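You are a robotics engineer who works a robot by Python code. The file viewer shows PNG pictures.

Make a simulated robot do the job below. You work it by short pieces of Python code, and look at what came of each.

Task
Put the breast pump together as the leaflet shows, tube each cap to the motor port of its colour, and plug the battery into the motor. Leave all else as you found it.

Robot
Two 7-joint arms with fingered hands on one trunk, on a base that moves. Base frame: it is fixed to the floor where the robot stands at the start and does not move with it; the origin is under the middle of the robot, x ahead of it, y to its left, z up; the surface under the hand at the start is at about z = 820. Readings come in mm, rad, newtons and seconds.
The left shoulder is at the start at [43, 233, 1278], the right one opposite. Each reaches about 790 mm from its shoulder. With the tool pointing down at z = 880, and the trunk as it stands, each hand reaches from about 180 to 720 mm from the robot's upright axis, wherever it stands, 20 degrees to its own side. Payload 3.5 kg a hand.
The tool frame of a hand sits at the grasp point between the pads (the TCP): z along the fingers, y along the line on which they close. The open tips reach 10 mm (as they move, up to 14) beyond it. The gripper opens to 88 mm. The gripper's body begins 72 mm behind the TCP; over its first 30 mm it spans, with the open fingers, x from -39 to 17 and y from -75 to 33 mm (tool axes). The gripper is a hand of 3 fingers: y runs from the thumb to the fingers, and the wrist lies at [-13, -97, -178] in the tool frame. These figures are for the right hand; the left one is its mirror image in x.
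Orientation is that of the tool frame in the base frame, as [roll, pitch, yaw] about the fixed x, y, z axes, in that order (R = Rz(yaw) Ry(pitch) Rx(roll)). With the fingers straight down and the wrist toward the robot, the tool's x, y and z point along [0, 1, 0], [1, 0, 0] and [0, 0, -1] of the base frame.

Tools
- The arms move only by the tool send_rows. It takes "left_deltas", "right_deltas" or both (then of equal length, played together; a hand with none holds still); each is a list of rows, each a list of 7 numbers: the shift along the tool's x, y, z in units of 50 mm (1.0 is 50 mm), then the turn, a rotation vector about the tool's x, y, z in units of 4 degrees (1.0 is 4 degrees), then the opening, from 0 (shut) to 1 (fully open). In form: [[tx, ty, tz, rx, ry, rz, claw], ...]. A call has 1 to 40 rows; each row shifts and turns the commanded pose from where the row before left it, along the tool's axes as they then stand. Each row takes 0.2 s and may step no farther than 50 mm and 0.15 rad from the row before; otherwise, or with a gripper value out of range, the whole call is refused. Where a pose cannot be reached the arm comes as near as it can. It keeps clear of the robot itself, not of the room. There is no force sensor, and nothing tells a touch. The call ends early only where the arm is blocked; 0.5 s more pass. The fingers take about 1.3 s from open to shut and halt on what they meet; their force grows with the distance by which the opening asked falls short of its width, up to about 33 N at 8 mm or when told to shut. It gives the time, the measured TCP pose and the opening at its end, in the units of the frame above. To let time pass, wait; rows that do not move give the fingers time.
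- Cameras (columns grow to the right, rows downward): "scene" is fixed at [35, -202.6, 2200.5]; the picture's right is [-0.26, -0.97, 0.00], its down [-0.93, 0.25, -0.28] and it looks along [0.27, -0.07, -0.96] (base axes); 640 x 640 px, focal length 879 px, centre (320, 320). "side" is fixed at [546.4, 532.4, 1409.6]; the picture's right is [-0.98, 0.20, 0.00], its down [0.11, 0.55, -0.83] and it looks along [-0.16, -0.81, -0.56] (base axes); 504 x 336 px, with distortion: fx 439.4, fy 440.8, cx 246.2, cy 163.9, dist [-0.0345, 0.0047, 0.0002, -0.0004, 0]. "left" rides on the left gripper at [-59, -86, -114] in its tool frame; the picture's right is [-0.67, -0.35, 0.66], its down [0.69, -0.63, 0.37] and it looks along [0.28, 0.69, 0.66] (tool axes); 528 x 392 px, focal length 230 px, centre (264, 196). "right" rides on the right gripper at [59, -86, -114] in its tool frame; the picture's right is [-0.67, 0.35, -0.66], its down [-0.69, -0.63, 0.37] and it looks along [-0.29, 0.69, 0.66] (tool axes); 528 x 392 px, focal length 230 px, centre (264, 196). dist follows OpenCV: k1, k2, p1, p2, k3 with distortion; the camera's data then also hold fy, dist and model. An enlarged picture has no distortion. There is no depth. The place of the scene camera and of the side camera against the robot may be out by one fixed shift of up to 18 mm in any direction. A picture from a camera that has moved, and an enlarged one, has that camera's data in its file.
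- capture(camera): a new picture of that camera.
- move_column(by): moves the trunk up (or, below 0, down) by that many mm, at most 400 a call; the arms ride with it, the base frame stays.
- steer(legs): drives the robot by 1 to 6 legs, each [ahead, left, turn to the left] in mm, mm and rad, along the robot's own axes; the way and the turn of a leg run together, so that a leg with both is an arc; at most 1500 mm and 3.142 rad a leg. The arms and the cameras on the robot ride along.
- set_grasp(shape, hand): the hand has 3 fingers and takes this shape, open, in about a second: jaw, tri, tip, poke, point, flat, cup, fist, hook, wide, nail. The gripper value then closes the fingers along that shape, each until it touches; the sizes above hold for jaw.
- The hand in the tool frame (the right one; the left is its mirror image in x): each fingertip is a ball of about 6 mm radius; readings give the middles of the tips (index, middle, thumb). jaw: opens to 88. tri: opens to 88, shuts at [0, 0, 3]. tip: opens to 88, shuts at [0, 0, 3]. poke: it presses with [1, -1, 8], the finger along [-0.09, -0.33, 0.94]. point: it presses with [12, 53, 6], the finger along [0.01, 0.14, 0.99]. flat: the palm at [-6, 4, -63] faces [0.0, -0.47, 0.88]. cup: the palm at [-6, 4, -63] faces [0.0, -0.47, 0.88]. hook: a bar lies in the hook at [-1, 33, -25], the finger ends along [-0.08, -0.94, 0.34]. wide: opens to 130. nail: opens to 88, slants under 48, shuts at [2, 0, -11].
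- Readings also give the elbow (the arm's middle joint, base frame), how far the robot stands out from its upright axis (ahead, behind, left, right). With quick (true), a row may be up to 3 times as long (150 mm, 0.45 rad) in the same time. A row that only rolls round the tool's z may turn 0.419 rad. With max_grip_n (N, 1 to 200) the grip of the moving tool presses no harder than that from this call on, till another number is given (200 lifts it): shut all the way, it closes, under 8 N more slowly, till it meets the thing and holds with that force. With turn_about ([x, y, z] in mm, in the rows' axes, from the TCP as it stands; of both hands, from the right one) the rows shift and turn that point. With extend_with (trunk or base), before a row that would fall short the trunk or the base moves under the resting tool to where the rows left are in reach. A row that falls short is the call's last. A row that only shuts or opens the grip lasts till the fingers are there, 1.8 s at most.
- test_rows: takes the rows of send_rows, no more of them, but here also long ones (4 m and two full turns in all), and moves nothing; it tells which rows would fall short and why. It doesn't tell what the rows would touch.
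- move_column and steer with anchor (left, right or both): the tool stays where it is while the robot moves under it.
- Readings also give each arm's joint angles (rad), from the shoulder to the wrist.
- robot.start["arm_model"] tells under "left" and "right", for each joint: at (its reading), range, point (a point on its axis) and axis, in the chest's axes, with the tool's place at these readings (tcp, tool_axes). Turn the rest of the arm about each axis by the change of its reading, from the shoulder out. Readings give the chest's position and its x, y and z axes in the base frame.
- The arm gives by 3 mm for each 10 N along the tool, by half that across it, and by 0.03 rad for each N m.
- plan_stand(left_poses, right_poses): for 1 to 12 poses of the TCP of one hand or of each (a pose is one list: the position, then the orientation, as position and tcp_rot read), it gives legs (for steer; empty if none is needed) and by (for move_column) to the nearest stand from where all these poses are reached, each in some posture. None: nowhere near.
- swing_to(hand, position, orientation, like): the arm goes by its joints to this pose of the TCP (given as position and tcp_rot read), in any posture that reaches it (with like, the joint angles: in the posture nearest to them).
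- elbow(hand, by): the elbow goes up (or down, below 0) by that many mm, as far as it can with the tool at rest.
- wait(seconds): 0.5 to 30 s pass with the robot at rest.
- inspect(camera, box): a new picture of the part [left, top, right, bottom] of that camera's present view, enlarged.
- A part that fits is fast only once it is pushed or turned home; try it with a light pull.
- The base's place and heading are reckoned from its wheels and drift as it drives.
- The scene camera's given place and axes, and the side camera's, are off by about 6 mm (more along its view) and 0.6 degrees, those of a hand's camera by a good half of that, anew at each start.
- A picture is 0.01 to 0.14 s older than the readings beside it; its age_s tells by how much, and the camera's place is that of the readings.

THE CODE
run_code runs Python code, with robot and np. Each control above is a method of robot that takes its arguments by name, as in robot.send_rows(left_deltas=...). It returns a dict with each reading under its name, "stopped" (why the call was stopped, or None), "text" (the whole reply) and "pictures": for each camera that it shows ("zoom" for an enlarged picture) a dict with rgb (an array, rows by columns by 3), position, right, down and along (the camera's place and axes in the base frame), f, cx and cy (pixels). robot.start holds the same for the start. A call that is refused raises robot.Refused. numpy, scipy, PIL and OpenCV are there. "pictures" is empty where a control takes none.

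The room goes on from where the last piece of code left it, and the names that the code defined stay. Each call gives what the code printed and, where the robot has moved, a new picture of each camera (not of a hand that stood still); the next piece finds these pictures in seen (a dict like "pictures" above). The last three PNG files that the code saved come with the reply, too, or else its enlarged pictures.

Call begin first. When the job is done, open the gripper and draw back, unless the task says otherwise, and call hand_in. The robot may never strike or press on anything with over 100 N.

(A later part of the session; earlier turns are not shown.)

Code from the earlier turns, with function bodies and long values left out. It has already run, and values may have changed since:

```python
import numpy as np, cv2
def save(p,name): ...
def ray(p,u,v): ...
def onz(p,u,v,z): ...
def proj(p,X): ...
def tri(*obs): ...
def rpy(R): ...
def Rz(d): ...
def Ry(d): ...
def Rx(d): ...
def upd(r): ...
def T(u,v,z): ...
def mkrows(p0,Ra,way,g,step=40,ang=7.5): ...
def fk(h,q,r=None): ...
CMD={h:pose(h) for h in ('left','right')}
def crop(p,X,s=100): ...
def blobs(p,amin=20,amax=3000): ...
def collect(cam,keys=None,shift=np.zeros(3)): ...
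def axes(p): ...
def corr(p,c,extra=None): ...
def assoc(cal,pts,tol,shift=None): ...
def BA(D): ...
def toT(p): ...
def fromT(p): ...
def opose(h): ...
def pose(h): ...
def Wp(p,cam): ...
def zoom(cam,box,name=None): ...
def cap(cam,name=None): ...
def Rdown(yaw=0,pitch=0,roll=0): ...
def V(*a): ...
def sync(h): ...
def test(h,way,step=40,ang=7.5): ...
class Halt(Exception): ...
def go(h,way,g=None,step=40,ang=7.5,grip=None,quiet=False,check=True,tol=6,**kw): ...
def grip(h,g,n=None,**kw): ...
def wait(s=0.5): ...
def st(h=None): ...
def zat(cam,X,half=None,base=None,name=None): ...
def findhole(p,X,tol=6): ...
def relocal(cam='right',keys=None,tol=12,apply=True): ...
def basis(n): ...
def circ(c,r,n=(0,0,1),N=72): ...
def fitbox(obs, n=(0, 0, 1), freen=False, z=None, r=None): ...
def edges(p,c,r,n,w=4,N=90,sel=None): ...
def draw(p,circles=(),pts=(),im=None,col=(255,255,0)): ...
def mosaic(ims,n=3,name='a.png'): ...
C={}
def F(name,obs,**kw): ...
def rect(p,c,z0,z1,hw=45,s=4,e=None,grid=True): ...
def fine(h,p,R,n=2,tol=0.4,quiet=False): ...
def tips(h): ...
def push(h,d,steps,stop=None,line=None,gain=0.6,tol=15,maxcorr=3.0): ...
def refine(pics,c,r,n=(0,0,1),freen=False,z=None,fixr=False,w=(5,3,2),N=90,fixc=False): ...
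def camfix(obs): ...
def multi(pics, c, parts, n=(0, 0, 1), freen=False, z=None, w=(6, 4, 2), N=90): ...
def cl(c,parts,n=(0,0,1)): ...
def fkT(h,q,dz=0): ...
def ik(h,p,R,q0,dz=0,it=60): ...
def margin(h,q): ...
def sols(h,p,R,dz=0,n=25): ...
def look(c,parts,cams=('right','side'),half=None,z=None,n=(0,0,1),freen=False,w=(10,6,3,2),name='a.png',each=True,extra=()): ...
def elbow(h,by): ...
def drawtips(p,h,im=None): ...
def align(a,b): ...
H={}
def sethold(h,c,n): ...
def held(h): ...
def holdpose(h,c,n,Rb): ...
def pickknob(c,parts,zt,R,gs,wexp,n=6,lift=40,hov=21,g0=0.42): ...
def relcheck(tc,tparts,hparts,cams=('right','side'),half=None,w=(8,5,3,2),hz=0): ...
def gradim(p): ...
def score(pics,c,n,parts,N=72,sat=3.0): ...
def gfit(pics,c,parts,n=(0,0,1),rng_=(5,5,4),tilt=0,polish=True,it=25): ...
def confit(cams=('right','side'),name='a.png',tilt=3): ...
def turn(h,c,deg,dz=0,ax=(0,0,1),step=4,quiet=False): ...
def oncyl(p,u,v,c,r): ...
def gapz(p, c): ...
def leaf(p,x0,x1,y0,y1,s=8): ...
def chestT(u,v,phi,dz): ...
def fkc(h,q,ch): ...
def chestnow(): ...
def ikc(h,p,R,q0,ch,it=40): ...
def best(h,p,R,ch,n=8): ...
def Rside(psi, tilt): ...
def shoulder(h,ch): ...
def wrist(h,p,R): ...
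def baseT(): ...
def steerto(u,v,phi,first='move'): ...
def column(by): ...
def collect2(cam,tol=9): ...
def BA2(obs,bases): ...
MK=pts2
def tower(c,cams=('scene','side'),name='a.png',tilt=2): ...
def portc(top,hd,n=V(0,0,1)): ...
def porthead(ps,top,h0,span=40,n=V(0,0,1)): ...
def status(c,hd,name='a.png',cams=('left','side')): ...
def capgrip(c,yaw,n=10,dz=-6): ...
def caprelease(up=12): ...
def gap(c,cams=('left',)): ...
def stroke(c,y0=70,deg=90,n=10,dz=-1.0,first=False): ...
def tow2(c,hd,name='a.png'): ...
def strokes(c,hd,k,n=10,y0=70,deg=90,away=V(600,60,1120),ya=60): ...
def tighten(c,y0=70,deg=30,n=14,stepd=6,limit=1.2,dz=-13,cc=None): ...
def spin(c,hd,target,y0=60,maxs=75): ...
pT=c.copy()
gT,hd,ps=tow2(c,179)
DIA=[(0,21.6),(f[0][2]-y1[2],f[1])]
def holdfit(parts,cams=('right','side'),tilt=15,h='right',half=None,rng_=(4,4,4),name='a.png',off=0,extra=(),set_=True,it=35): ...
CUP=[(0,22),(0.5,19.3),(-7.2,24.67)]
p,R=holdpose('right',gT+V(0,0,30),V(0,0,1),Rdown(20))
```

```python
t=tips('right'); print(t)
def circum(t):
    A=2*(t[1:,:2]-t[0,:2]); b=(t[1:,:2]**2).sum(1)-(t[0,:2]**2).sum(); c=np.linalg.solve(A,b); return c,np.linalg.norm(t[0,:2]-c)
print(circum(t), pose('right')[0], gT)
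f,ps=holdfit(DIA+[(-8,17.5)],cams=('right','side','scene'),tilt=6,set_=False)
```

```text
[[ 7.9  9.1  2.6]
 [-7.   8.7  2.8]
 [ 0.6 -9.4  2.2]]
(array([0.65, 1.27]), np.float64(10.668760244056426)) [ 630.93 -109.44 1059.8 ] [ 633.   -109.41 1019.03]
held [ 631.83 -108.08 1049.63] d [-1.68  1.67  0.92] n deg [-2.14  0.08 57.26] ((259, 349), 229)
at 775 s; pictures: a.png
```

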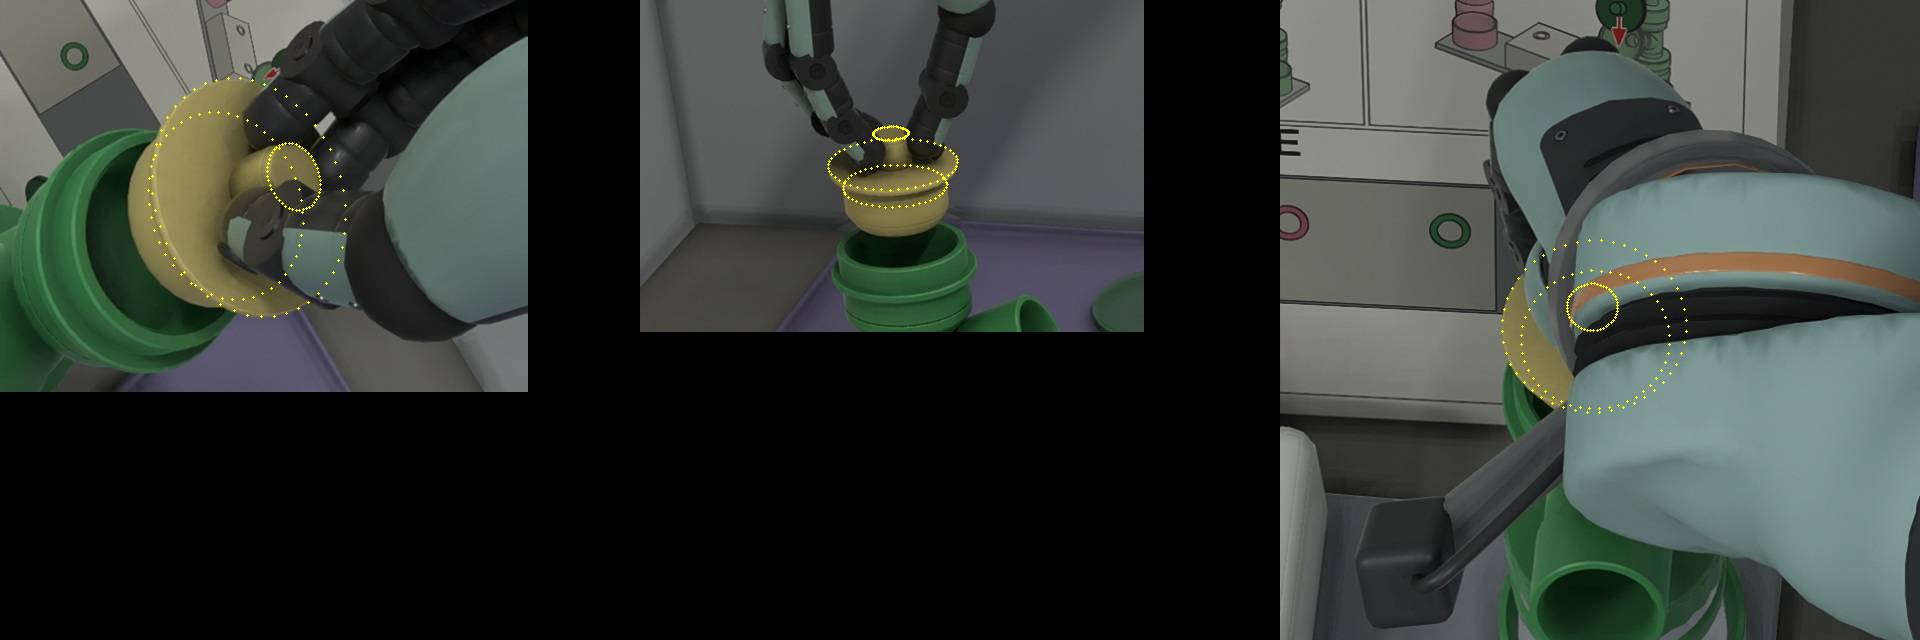

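```python
H['right']=(V(0.8,1.3,10.4),V(0,0,-1))
p,R=holdpose('right',gT+V(0,0,26),V(0,0,1),Rdown(20))
fine('right',p,R)
push('right',(0,0,-1),[5,5,5,5,3,2],stop=2.2,line=p)
print(held('right'))
ps=[zat(k,gT,{'right':55}.get(k)) for k in ('right','side')]
mosaic(ps if False else [draw(q,cl(gT,CUP)) for q in ps],3,'a.png')
```

```text
fine right [ 631.39 -108.64 1056.7 ] err [-0.67  1.97  1.27] rot [ 0.2   0.29 -0.13] elb [ 357. -323. 1375.]
meas [ 633.77 -111.2  1050.8 ] lag -0.9 side [ 1.72 -0.59  0.  ] rot [0. 0. 0.] w 7.4 tipz [2.5 3.5 2.4]
meas [ 631.67 -110.03 1044.2 ] lag -2.5 side [-0.39  0.58  0.  ] rot [0. 0. 0.] w 7.4 tipz [2.5 3.5 2.4]
meas [ 631.43 -110.86 1039.4 ] lag -2.3 side [-0.63 -0.25  0.  ] rot [0. 0. 0.] w 7.4 tipz [2.5 3.5 2.4]
meas [ 632.13 -111.03 1033.9 ] lag -2.8 side [ 0.07 -0.42  0.  ] rot [0. 0. 0.] w 7.4 tipz [2.5 3.5 2.4]
meas [ 632.3  -110.34 1032.5 ] lag -1.2 side [0.25 0.27 0.  ] rot [ 0.22 -0.1  -0.  ] w 7.3 tipz [2.5 3.5 2.4]
meas [ 631.08 -110.77 1030.3 ] lag -1.4 side [-0.98 -0.16  0.  ] rot [ 0.06 -0.16  0.06] w 7.3 tipz [2.5 3.5 2.4]
(array([ 632.  , -109.53, 1019.9 ]), array([ 0., -0.,  1.]))
at 781 s; pictures: scene, right, side, a.png
```

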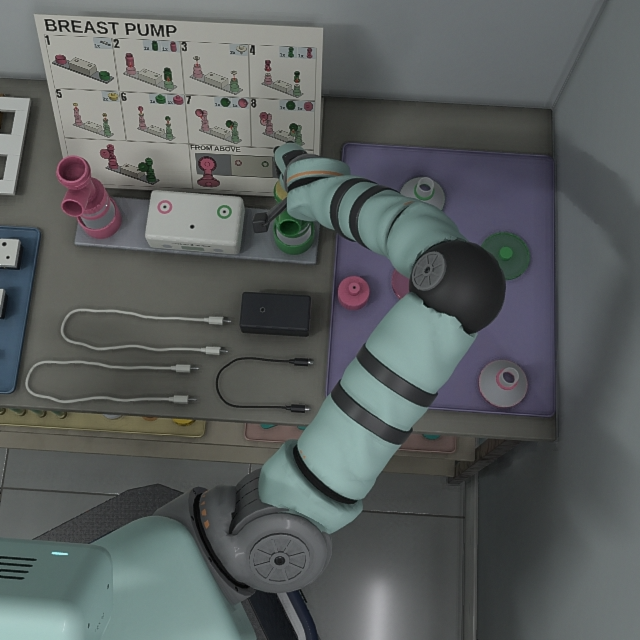

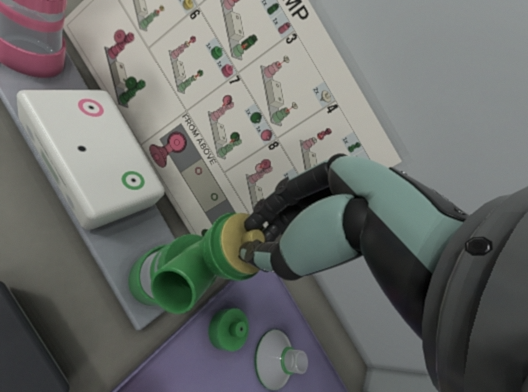

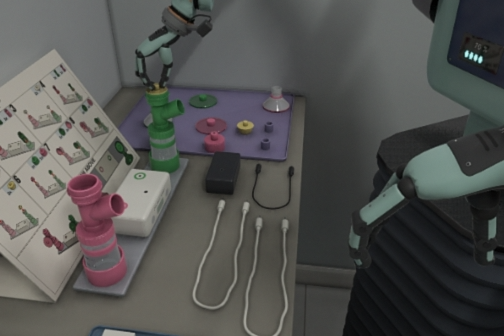

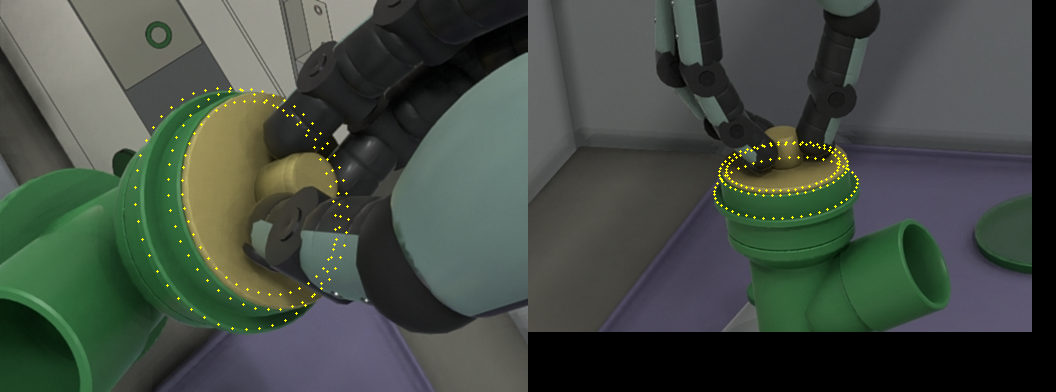

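```python
push('right',(0,0,-1),[1.5,1.5,1.5,1],stop=2.5,line=p)
go('right',(CMD['right'][0]+V(0,0,2.5),None),check=False)
grip('right',0.3)
go('right',(CMD['right'][0]+V(0,0,30),None),step=10)
f=look(gT+V(0,0,1.5),DIA,cams=('right','side'),each=False,freen=True)
```

```text
meas [ 631.94 -109.61 1031.7 ] lag 1.5 side [-0.11  1.    0.  ] rot [ 0.06 -0.16  0.06] w 7.4 tipz [2.5 3.5 2.4]
meas [ 631.53 -109.34 1031.6 ] lag 2.9 side [-0.53  1.27  0.  ] rot [ 0.06 -0.16  0.06] w 7.5 tipz [2.5 3.5 2.4]
right [ 632.01 -109.8  1032.  ] err [0.17 0.28 0.8 ] rot [ 0.06 -0.16  0.06] w 7.4 elb [ 367. -303. 1388.]
right [ 633.27 -109.78 1031.  ] err [ 1.44  0.3  -0.2 ] rot [ 0.1  -0.28  0.06] w 28.0 elb [ 367. -303. 1388.]
right [ 632.66 -111.06 1059.2 ] err [ 0.82 -0.97 -2.  ] rot [ 0.04 -0.11  0.06] w 27.5 elb [ 354. -313. 1391.]
  [ 633.69 -108.8  1021.74] d [0.69 0.61 1.21] n [0.   0.01 1.  ] (176, 251)
at 785 s; pictures: scene, right, side, a.png
```

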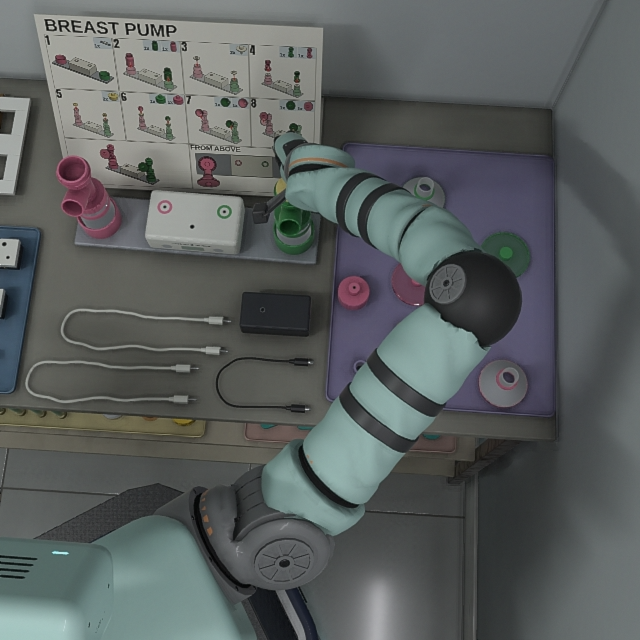

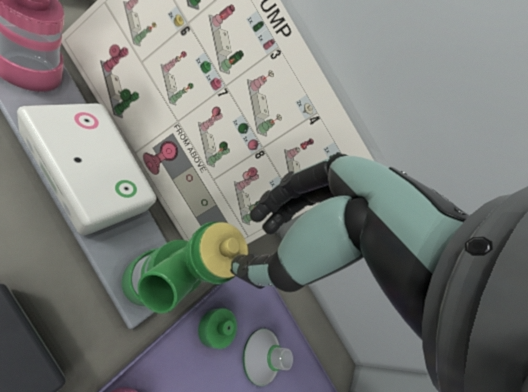

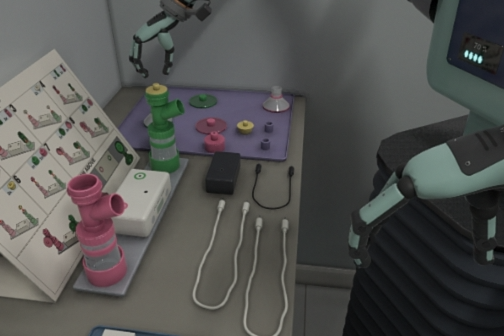

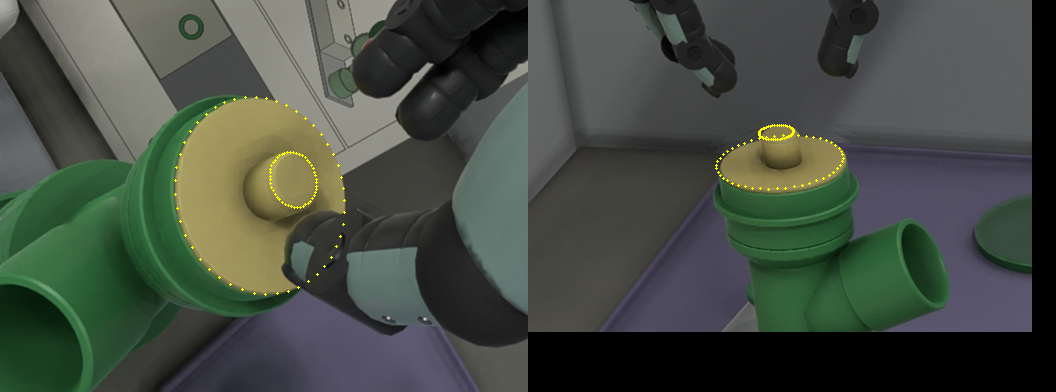

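```python
c=C['y1'][0]
way=[(V(600,-190,1070),Rdown(20)),(V(520,-280,1000),Rdown(20)),(V(c[0],c[1],930),Rdown(20)),(V(c[0],c[1],880),Rdown(20))]
print(test('right',way))
go('right',way,step=35,g=0.38)
pickknob(c,DIA,c[2]+10.4,Rdown(20),(0.25,0.17,0.06),9,g0=0.38,lift=25)
print(circum(tips('right')))
```

```text
every row is in reach
right [ 477.75 -305.47  879.1 ] err [ 1.16 -3.92 -0.9 ] rot [-0.07 -0.31 -0.07] w 32.9 elb [ 126. -420. 1145.]
fine right [ 475.61 -302.09  876.  ] err [-0.98 -0.54  0.93] rot [-0.24 -0.18  0.45] elb [ 123. -417. 1143.]
  right [ 478.27 -299.91  843.67] d [1.67 1.64 0.  ] (103, 141)
  side [ 476.52 -301.44  843.67] d [-0.07  0.1   0.  ] (134, 158)
fine right [ 477.63 -300.    853.2 ] err [-0.14  0.4  -0.87] rot [ 0.3   0.01 -0.18] elb [ 127. -414. 1128.]
right [ 477.51 -300.25  853.2 ] err [-0.12 -0.26 -0.87] rot [0. 0. 0.] w 32.9 elb [ 127. -414. 1128.]
11.0 [[7.3, 10.4, 2.9], [-7.0, 10.6, 3.7], [0.1, -9.0, 1.8]]
right [ 478.64 -300.17  879.7 ] err [ 1.01 -0.17  0.63] rot [0. 0. 0.] w 10.9 elb [ 125. -422. 1146.]
10.9 [[7.3, 8.6, 2.8], [-8.1, 10.5, 2.7], [0.0, -10.8, 1.8]]
  [ 480.14 -299.74  870.52] d [ 1.32 -0.    0.45] n [0. 0. 1.] (173, 229)
(array([-1.48,  0.83]), np.float64(11.722145547069617))
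at 797 s; pictures: scene, right, side, b.png, a.png
```

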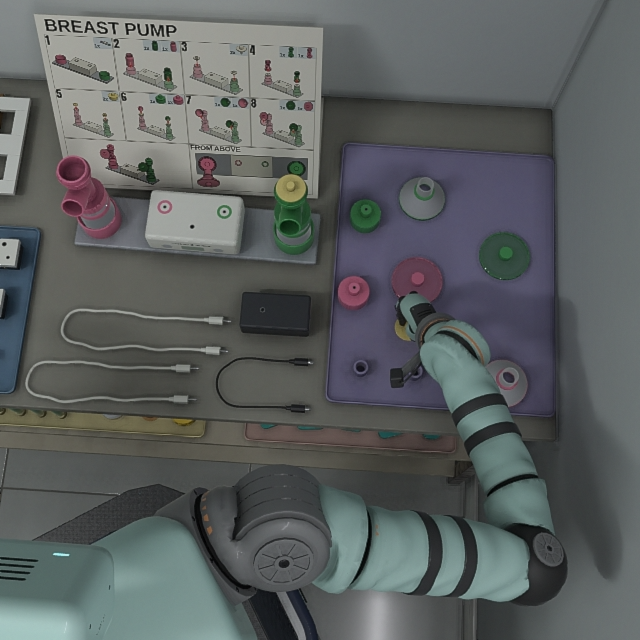

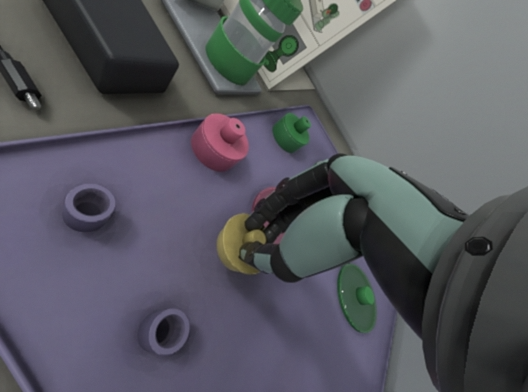

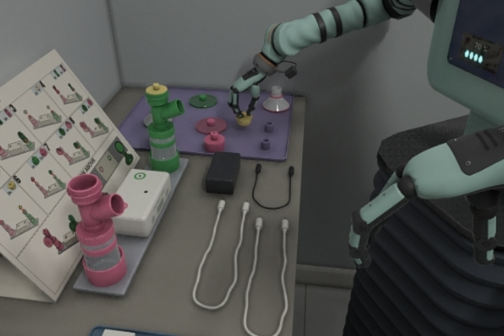

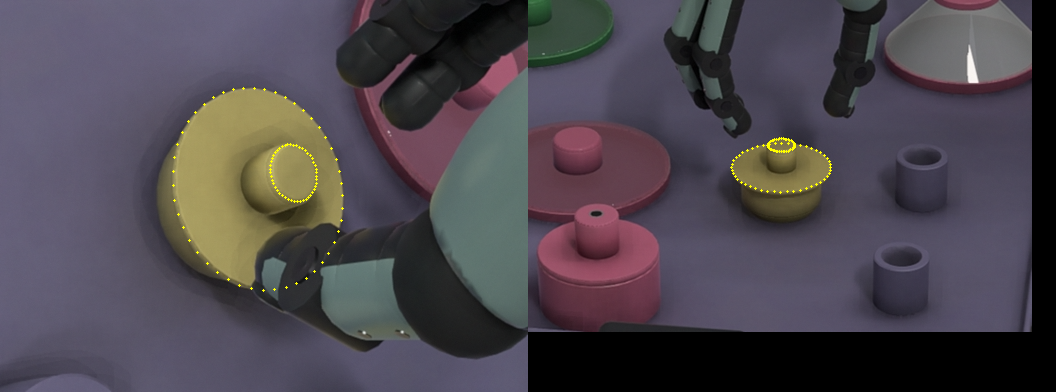

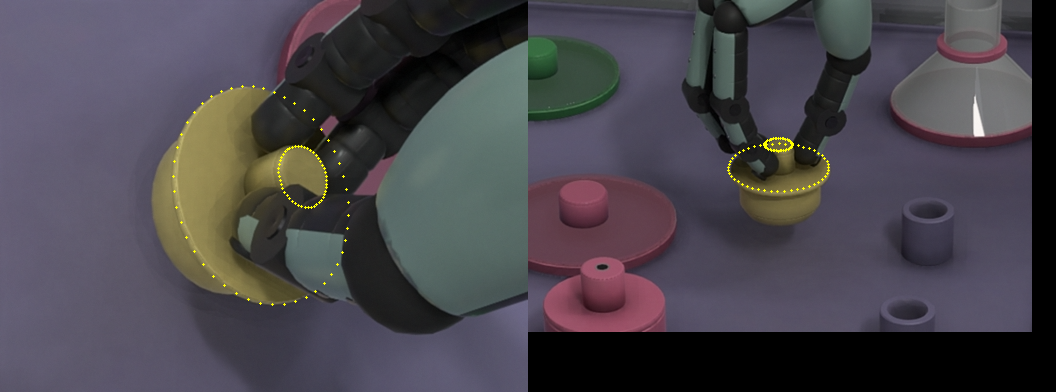

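```python
way=[(V(490,-290,980),Rdown(20)),(V(530,-220,1085),Rdown(20)),(V(580,-40,1090),Rdown(30)),(V(642,211,1085),Rdown(40)),(V(642,211,1062),Rdown(40))]
print(test('right',way))
go('right',way,step=30)
st('right')
DIA2=DIA+[(-8,17.5)]
f,ps=holdfit(DIA2,cams=('right','side','scene'),tilt=10)
print(circum(tips('right')))
```

```text
every row is in reach
right [ 641.64  212.93 1061.6 ] err [-0.36  1.93 -0.4 ] rot [-0.37 -0.27 -0.07] w 7.4 elb [ 462. -118. 1172.]
right [ 641.64  212.93 1061.6 ] x [-0.64  0.77 -0.01] y [ 0.77  0.64 -0.  ] z [ 0.   -0.01 -1.  ] w 7.4 J [ 1.06  0.76 -0.68  1.44  1.3  -1.55  1.01] el [ 462. -118. 1172.]
held [ 643.84  211.29 1049.67] d [ 2.13 -2.   -2.3 ] n deg [ 0.12  1.46 57.28] ((165, 255), 191)
in hand [-2.58  0.65 11.95] [ 0.01  0.02 -1.  ]
(array([0.52, 0.68]), np.float64(10.42189371450545))
at 803 s; pictures: scene, right, side, a.png
```

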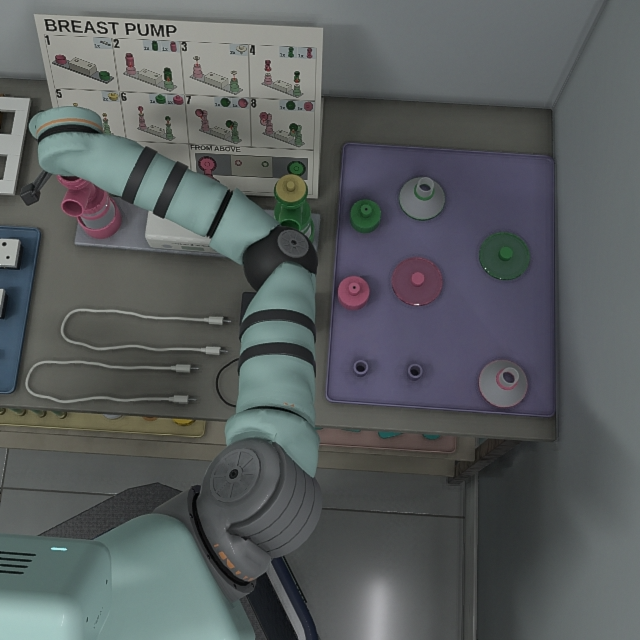

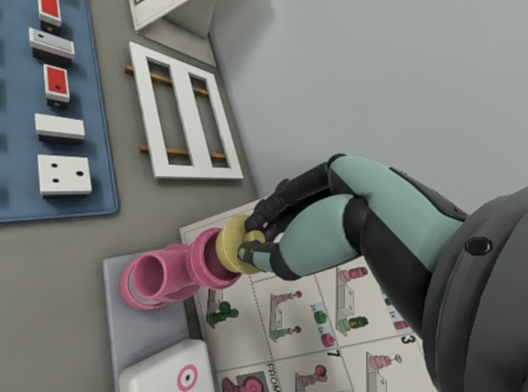

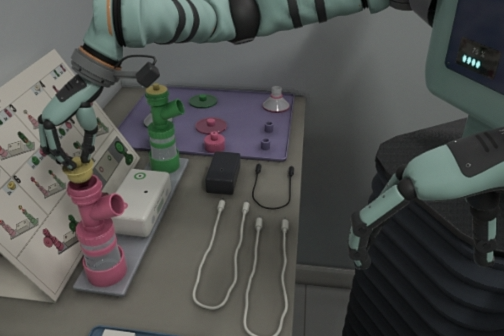

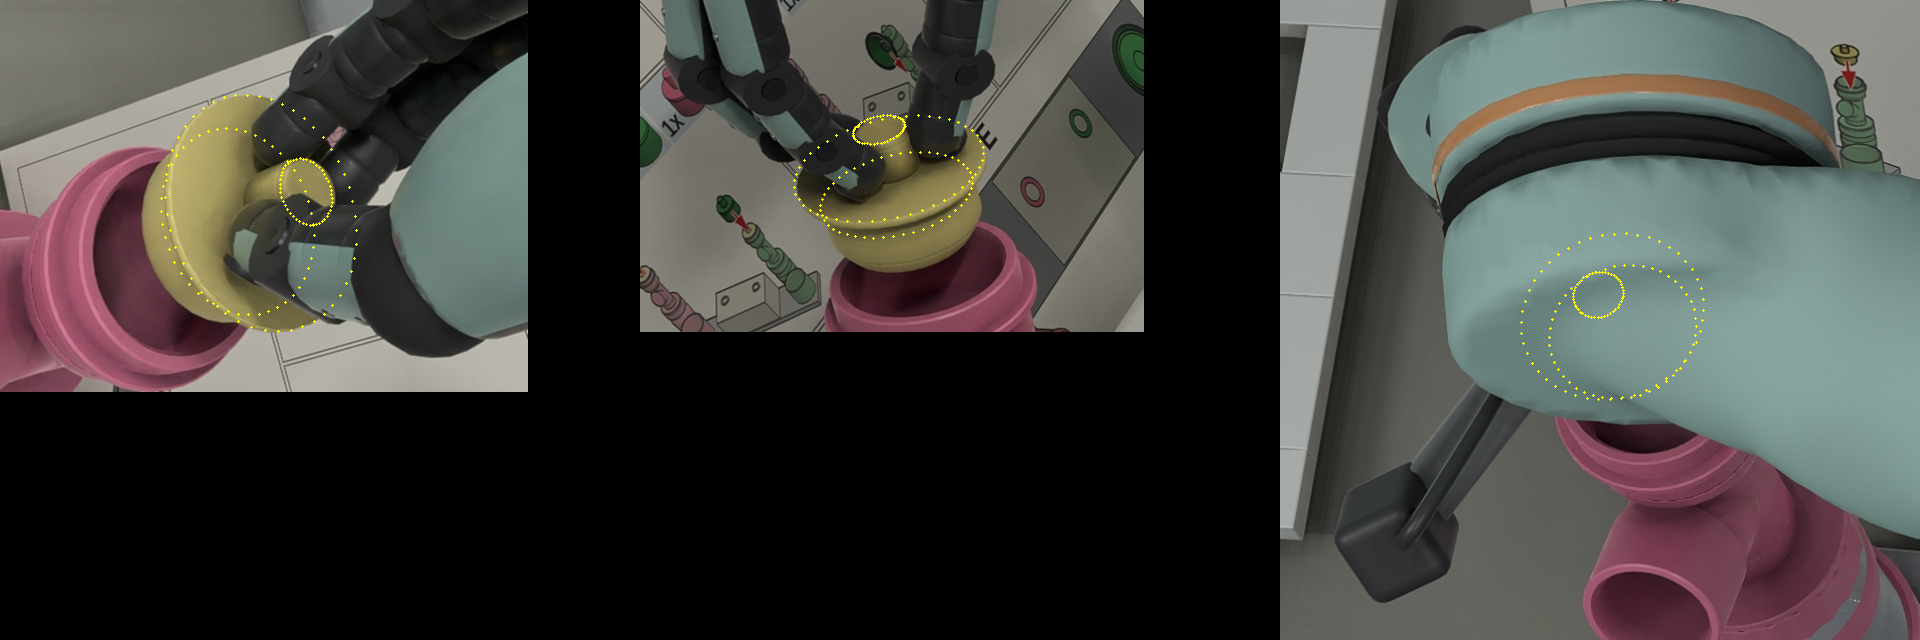

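```python
H['right']=(V(0.4,1.0,10.3),V(0,0,-1))
p,R=holdpose('right',pT+V(0,0,26),V(0,0,1),Rdown(40))
fine('right',p,R)
d=relcheck(pT,CUP,DIA,half={'side':45})
```

```text
fine right [ 641.12  209.88 1054.6 ] err [-0.52 -0.06 -0.54] rot [ 0.18 -0.12 -0.13] elb [ 460. -119. 1167.]
 target seen by right [0.64 0.38 0.  ] (52, 91)
 target seen by side [-0.2   0.21  0.  ] (146, 166)
 held [ 642.19  210.85 1042.74] rel [ 0.05 -0.05 23.9 ] (136, 199) pred [-0.5  -0.03 25.46]
at 805 s; pictures: scene, right, side, a.png
```

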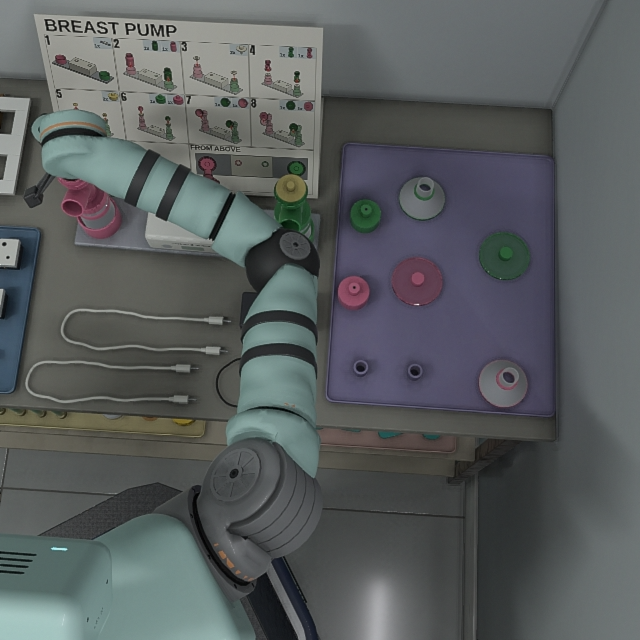

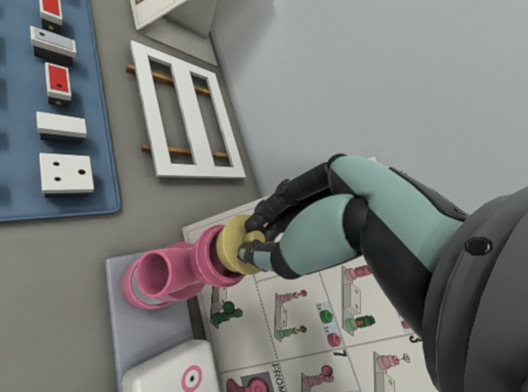

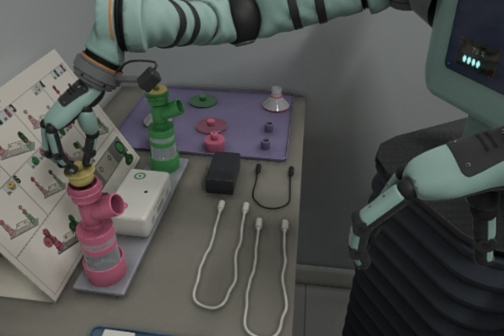

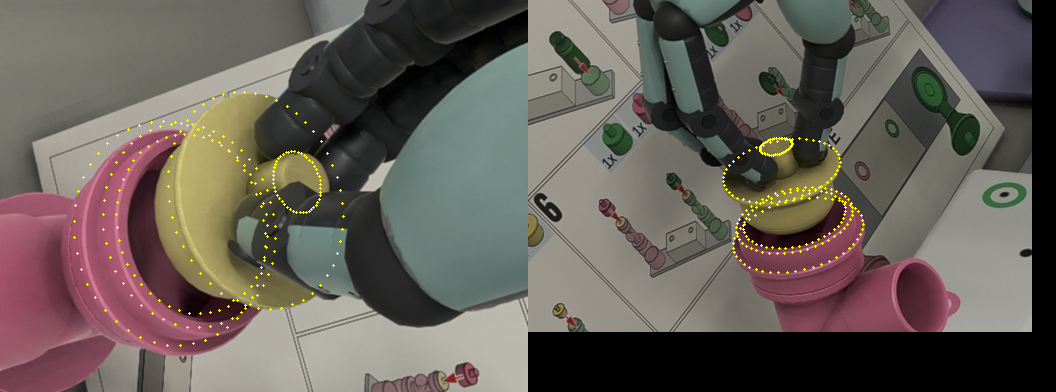

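```python
push('right',(0,0,-1),[4,4,4,4,3,2,2,1.5,1.5,1],stop=2.4,line=p)
print(held('right'))
ps=[zat(k,pT,{'right':55,'side':45}.get(k)) for k in ('right','side')]
mosaic([draw(q,[]) for q in ps],3,'a.png')
```

```text
meas [ 642.05  210.85 1049.8 ] lag -0.8 side [0.41 0.9  0.  ] rot [-0.17 -0.07  0.17] w 8.2 tipz [2.8 3.  2. ]
meas [ 642.2   209.52 1046.  ] lag -0.6 side [ 0.56 -0.43  0.  ] rot [-0.09 -0.07 -0.06] w 8.2 tipz [2.8 3.  2. ]
meas [ 641.14  210.42 1040.6 ] lag -2.0 side [-0.5   0.47  0.  ] rot [-0.09 -0.07 -0.06] w 8.2 tipz [2.8 3.  2. ]
meas [ 641.57  211.31 1038.  ] lag -0.6 side [-0.07  1.37  0.  ] rot [-0.09 -0.07 -0.06] w 8.2 tipz [2.8 3.  2. ]
meas [ 641.89  209.2  1034.7 ] lag -0.9 side [ 0.25 -0.75  0.  ] rot [-0.09 -0.07 -0.06] w 8.2 tipz [2.8 3.  2. ]
meas [ 641.87  210.15 1033.9 ] lag 0.3 side [0.23 0.2  0.  ] rot [-0.09 -0.07 -0.06] w 8.2 tipz [2.8 3.  2. ]
meas [ 641.32  209.32 1031.5 ] lag -0.1 side [-0.32 -0.63  0.  ] rot [-0.09 -0.07 -0.06] w 8.3 tipz [2.8 3.  2. ]
meas [ 641.19  209.38 1031.  ] lag 0.9 side [-0.45 -0.57  0.  ] rot [-0.01 -0.16 -0.06] w 8.6 tipz [3.7 3.  2.1]
meas [ 641.73  209.04 1030.5 ] lag 1.9 side [ 0.09 -0.91  0.  ] rot [-0.09 -0.07 -0.06] w 8.5 tipz [3.7 3.  2.1]
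meas [ 640.85  210.64 1032.3 ] lag 4.7 side [-0.79  0.69  0.  ] rot [-0.01 -0.08  0.11] w 8.5 tipz [3.7 3.  2.1]
(array([ 641.4 ,  211.62, 1022.  ]), array([-0., -0.,  1.]))
at 810 s; pictures: scene, right, side, a.png
```

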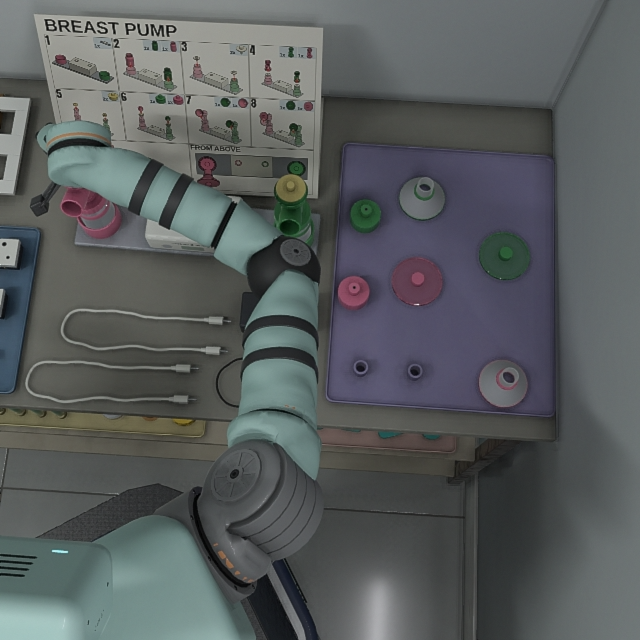

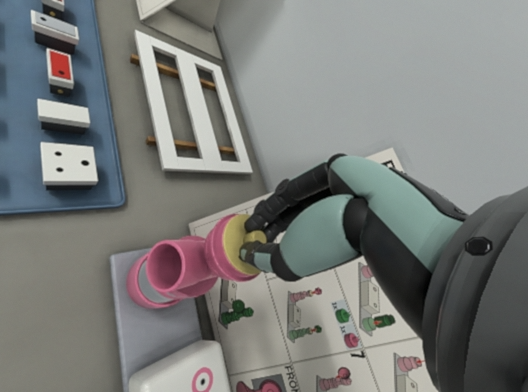

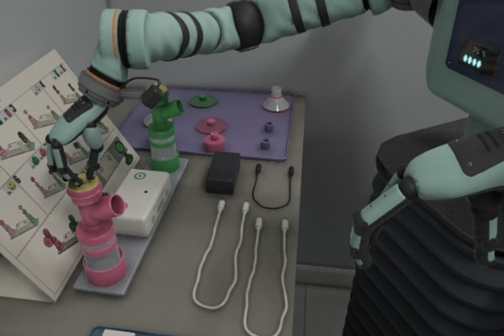

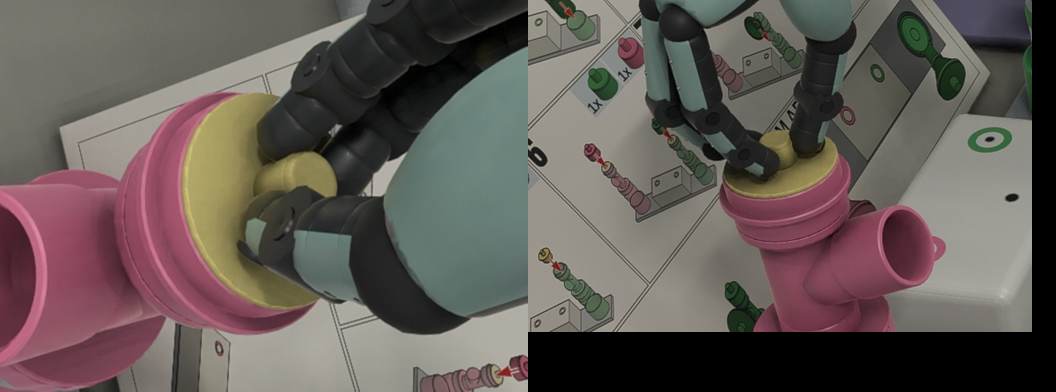

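```python
go('right',(CMD['right'][0]+V(0,0,3),None),check=False)
grip('right',0.3)
go('right',(CMD['right'][0]+V(0,0,30),None),step=10)
f=look(pT+V(0,0,2.5),DIA,cams=('right','side'),each=False,freen=True,name='c.png')
go('right',[(V(600,100,1090),Rdown(35)),(V(540,-100,1080),Rdown(25)),(V(540,-212,1000),Rdown(20))],step=35)
ims=[zoom('scene',b) for b in ([245,40,320,115],[115,90,195,150],[180,90,260,150],[245,92,325,152])]
mosaic([draw(q,[]) for q in ims],2,'a.png')
```

```text
right [ 641.1   210.83 1032.5 ] err [-0.2   0.71  1.9 ] rot [-0.08  0.01  0.11] w 8.4 elb [ 457. -118. 1157.]
right [ 640.79  210.51 1032.5 ] err [-0.51  0.38  1.9 ] rot [-0.01 -0.08  0.06] w 27.2 elb [ 455. -119. 1156.]
right [ 640.65  211.2  1059.5 ] err [-0.65  1.08 -1.1 ] rot [-0.04 -0.04  0.06] w 25.6 elb [ 460. -120. 1171.]
  [ 642.37  209.91 1019.92] d [ 0.23 -0.99 -1.42] n [-0.01  0.02  1.  ] (166, 232)
right [ 541.96 -210.54 1000.6 ] err [1.96 1.46 0.6 ] rot [-0.41 -0.05 -0.07] w 25.6 elb [ 223. -421. 1180.]
at 817 s; pictures: scene, right, side, c.png, a.png
```

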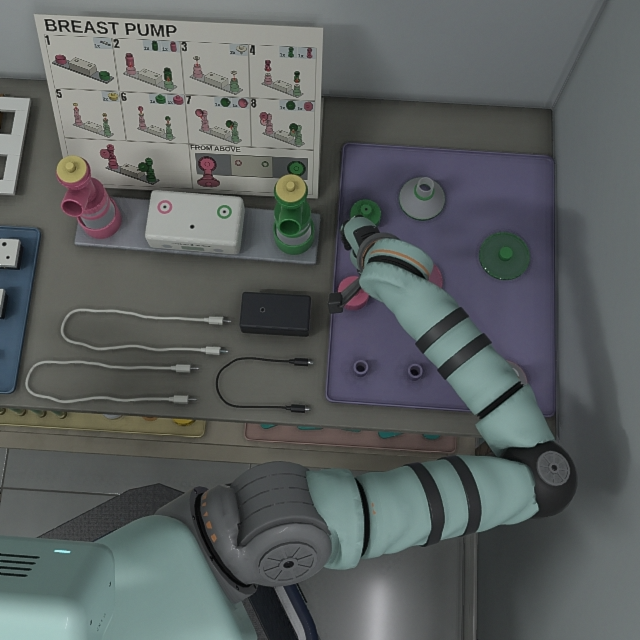

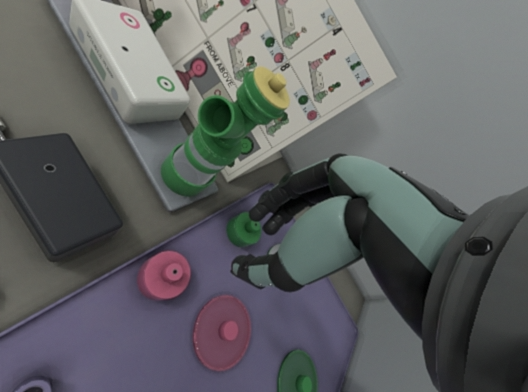

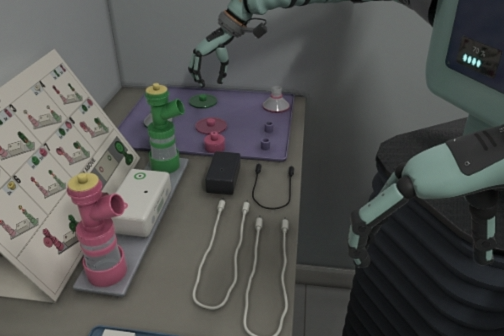

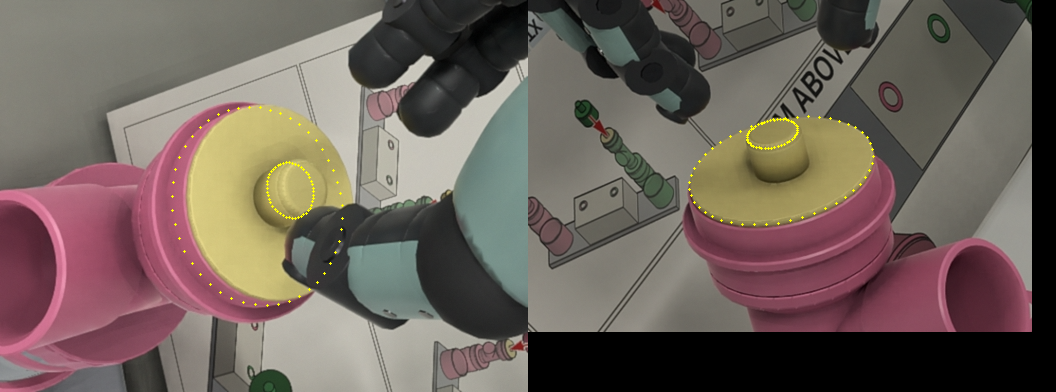

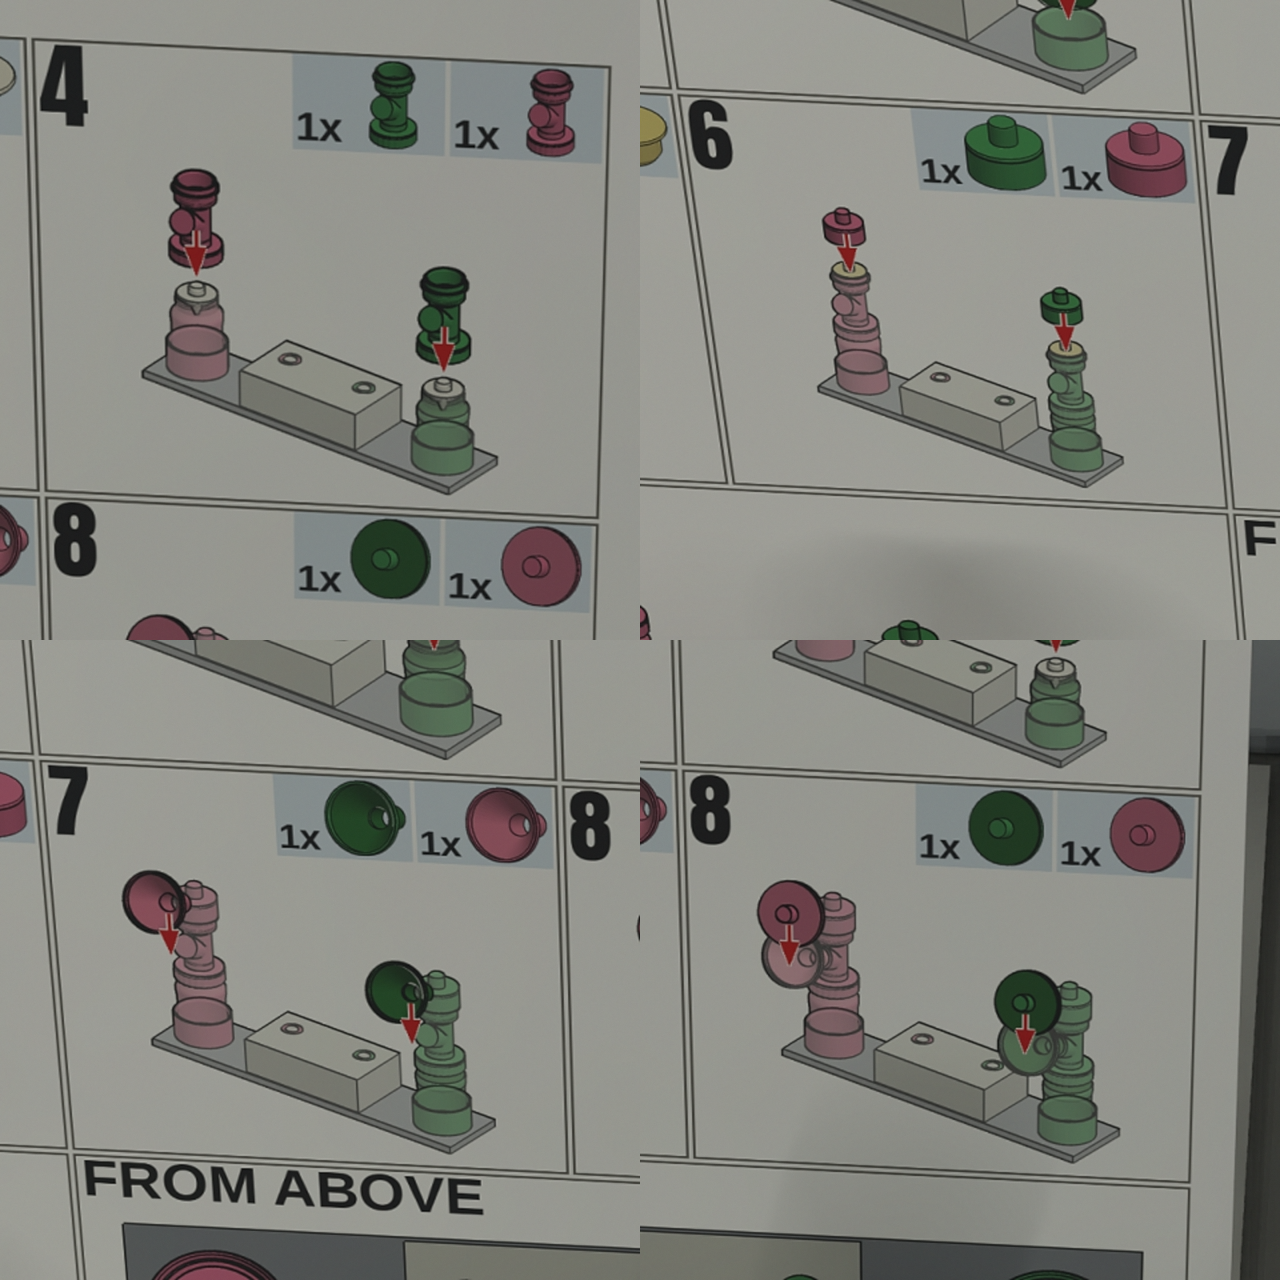

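```python
ps=[zat('scene',pT),zat('side',pT)]
f=gfit(ps,pT+V(0,0,2),DIA,rng_=(3,3,3),tilt=3); print('pink dia',f)
ps2=[zat('scene',gT),zat('side',gT)]
f2=gfit(ps2,gT+V(0,0,2),DIA,rng_=(3,3,3),tilt=3); print('green dia',f2)
mosaic([draw(q,cl(f[0],DIA,f[1])) for q in ps]+[draw(q,cl(f2[0],DIA,f2[1])) for q in ps2],2,'b.png')
c=MK['pc']
go('right',[(V(c[0],c[1],900),Rdown(20))],step=30,g=0.45)
ps=[zat(k,c-V(0,0,15),{'right':60}.get(k)) for k in ('right','side')]
CAP=[(0,8.3),(-16.3,24.2),(-42.3,25)]
mosaic([draw(q,cl(c,CAP)) for q in ps],3,'a.png')
```

```text
pink dia (array([ 641.64,  210.91, 1020.81]), array([-0.01,  0.01,  1.  ]), ((269, 335), 257))
green dia (array([ 632.78, -109.59, 1020.89]), array([-0.01,  0.02,  1.  ]), ((312, 352), 269))
right [ 542.43 -215.47  902.3 ] err [ 2.42 -2.76  2.3 ] rot [-0.3  -0.01  0.05] w 37.3 elb [ 208. -404. 1118.]
at 818 s; pictures: scene, right, side, b.png, a.png
```

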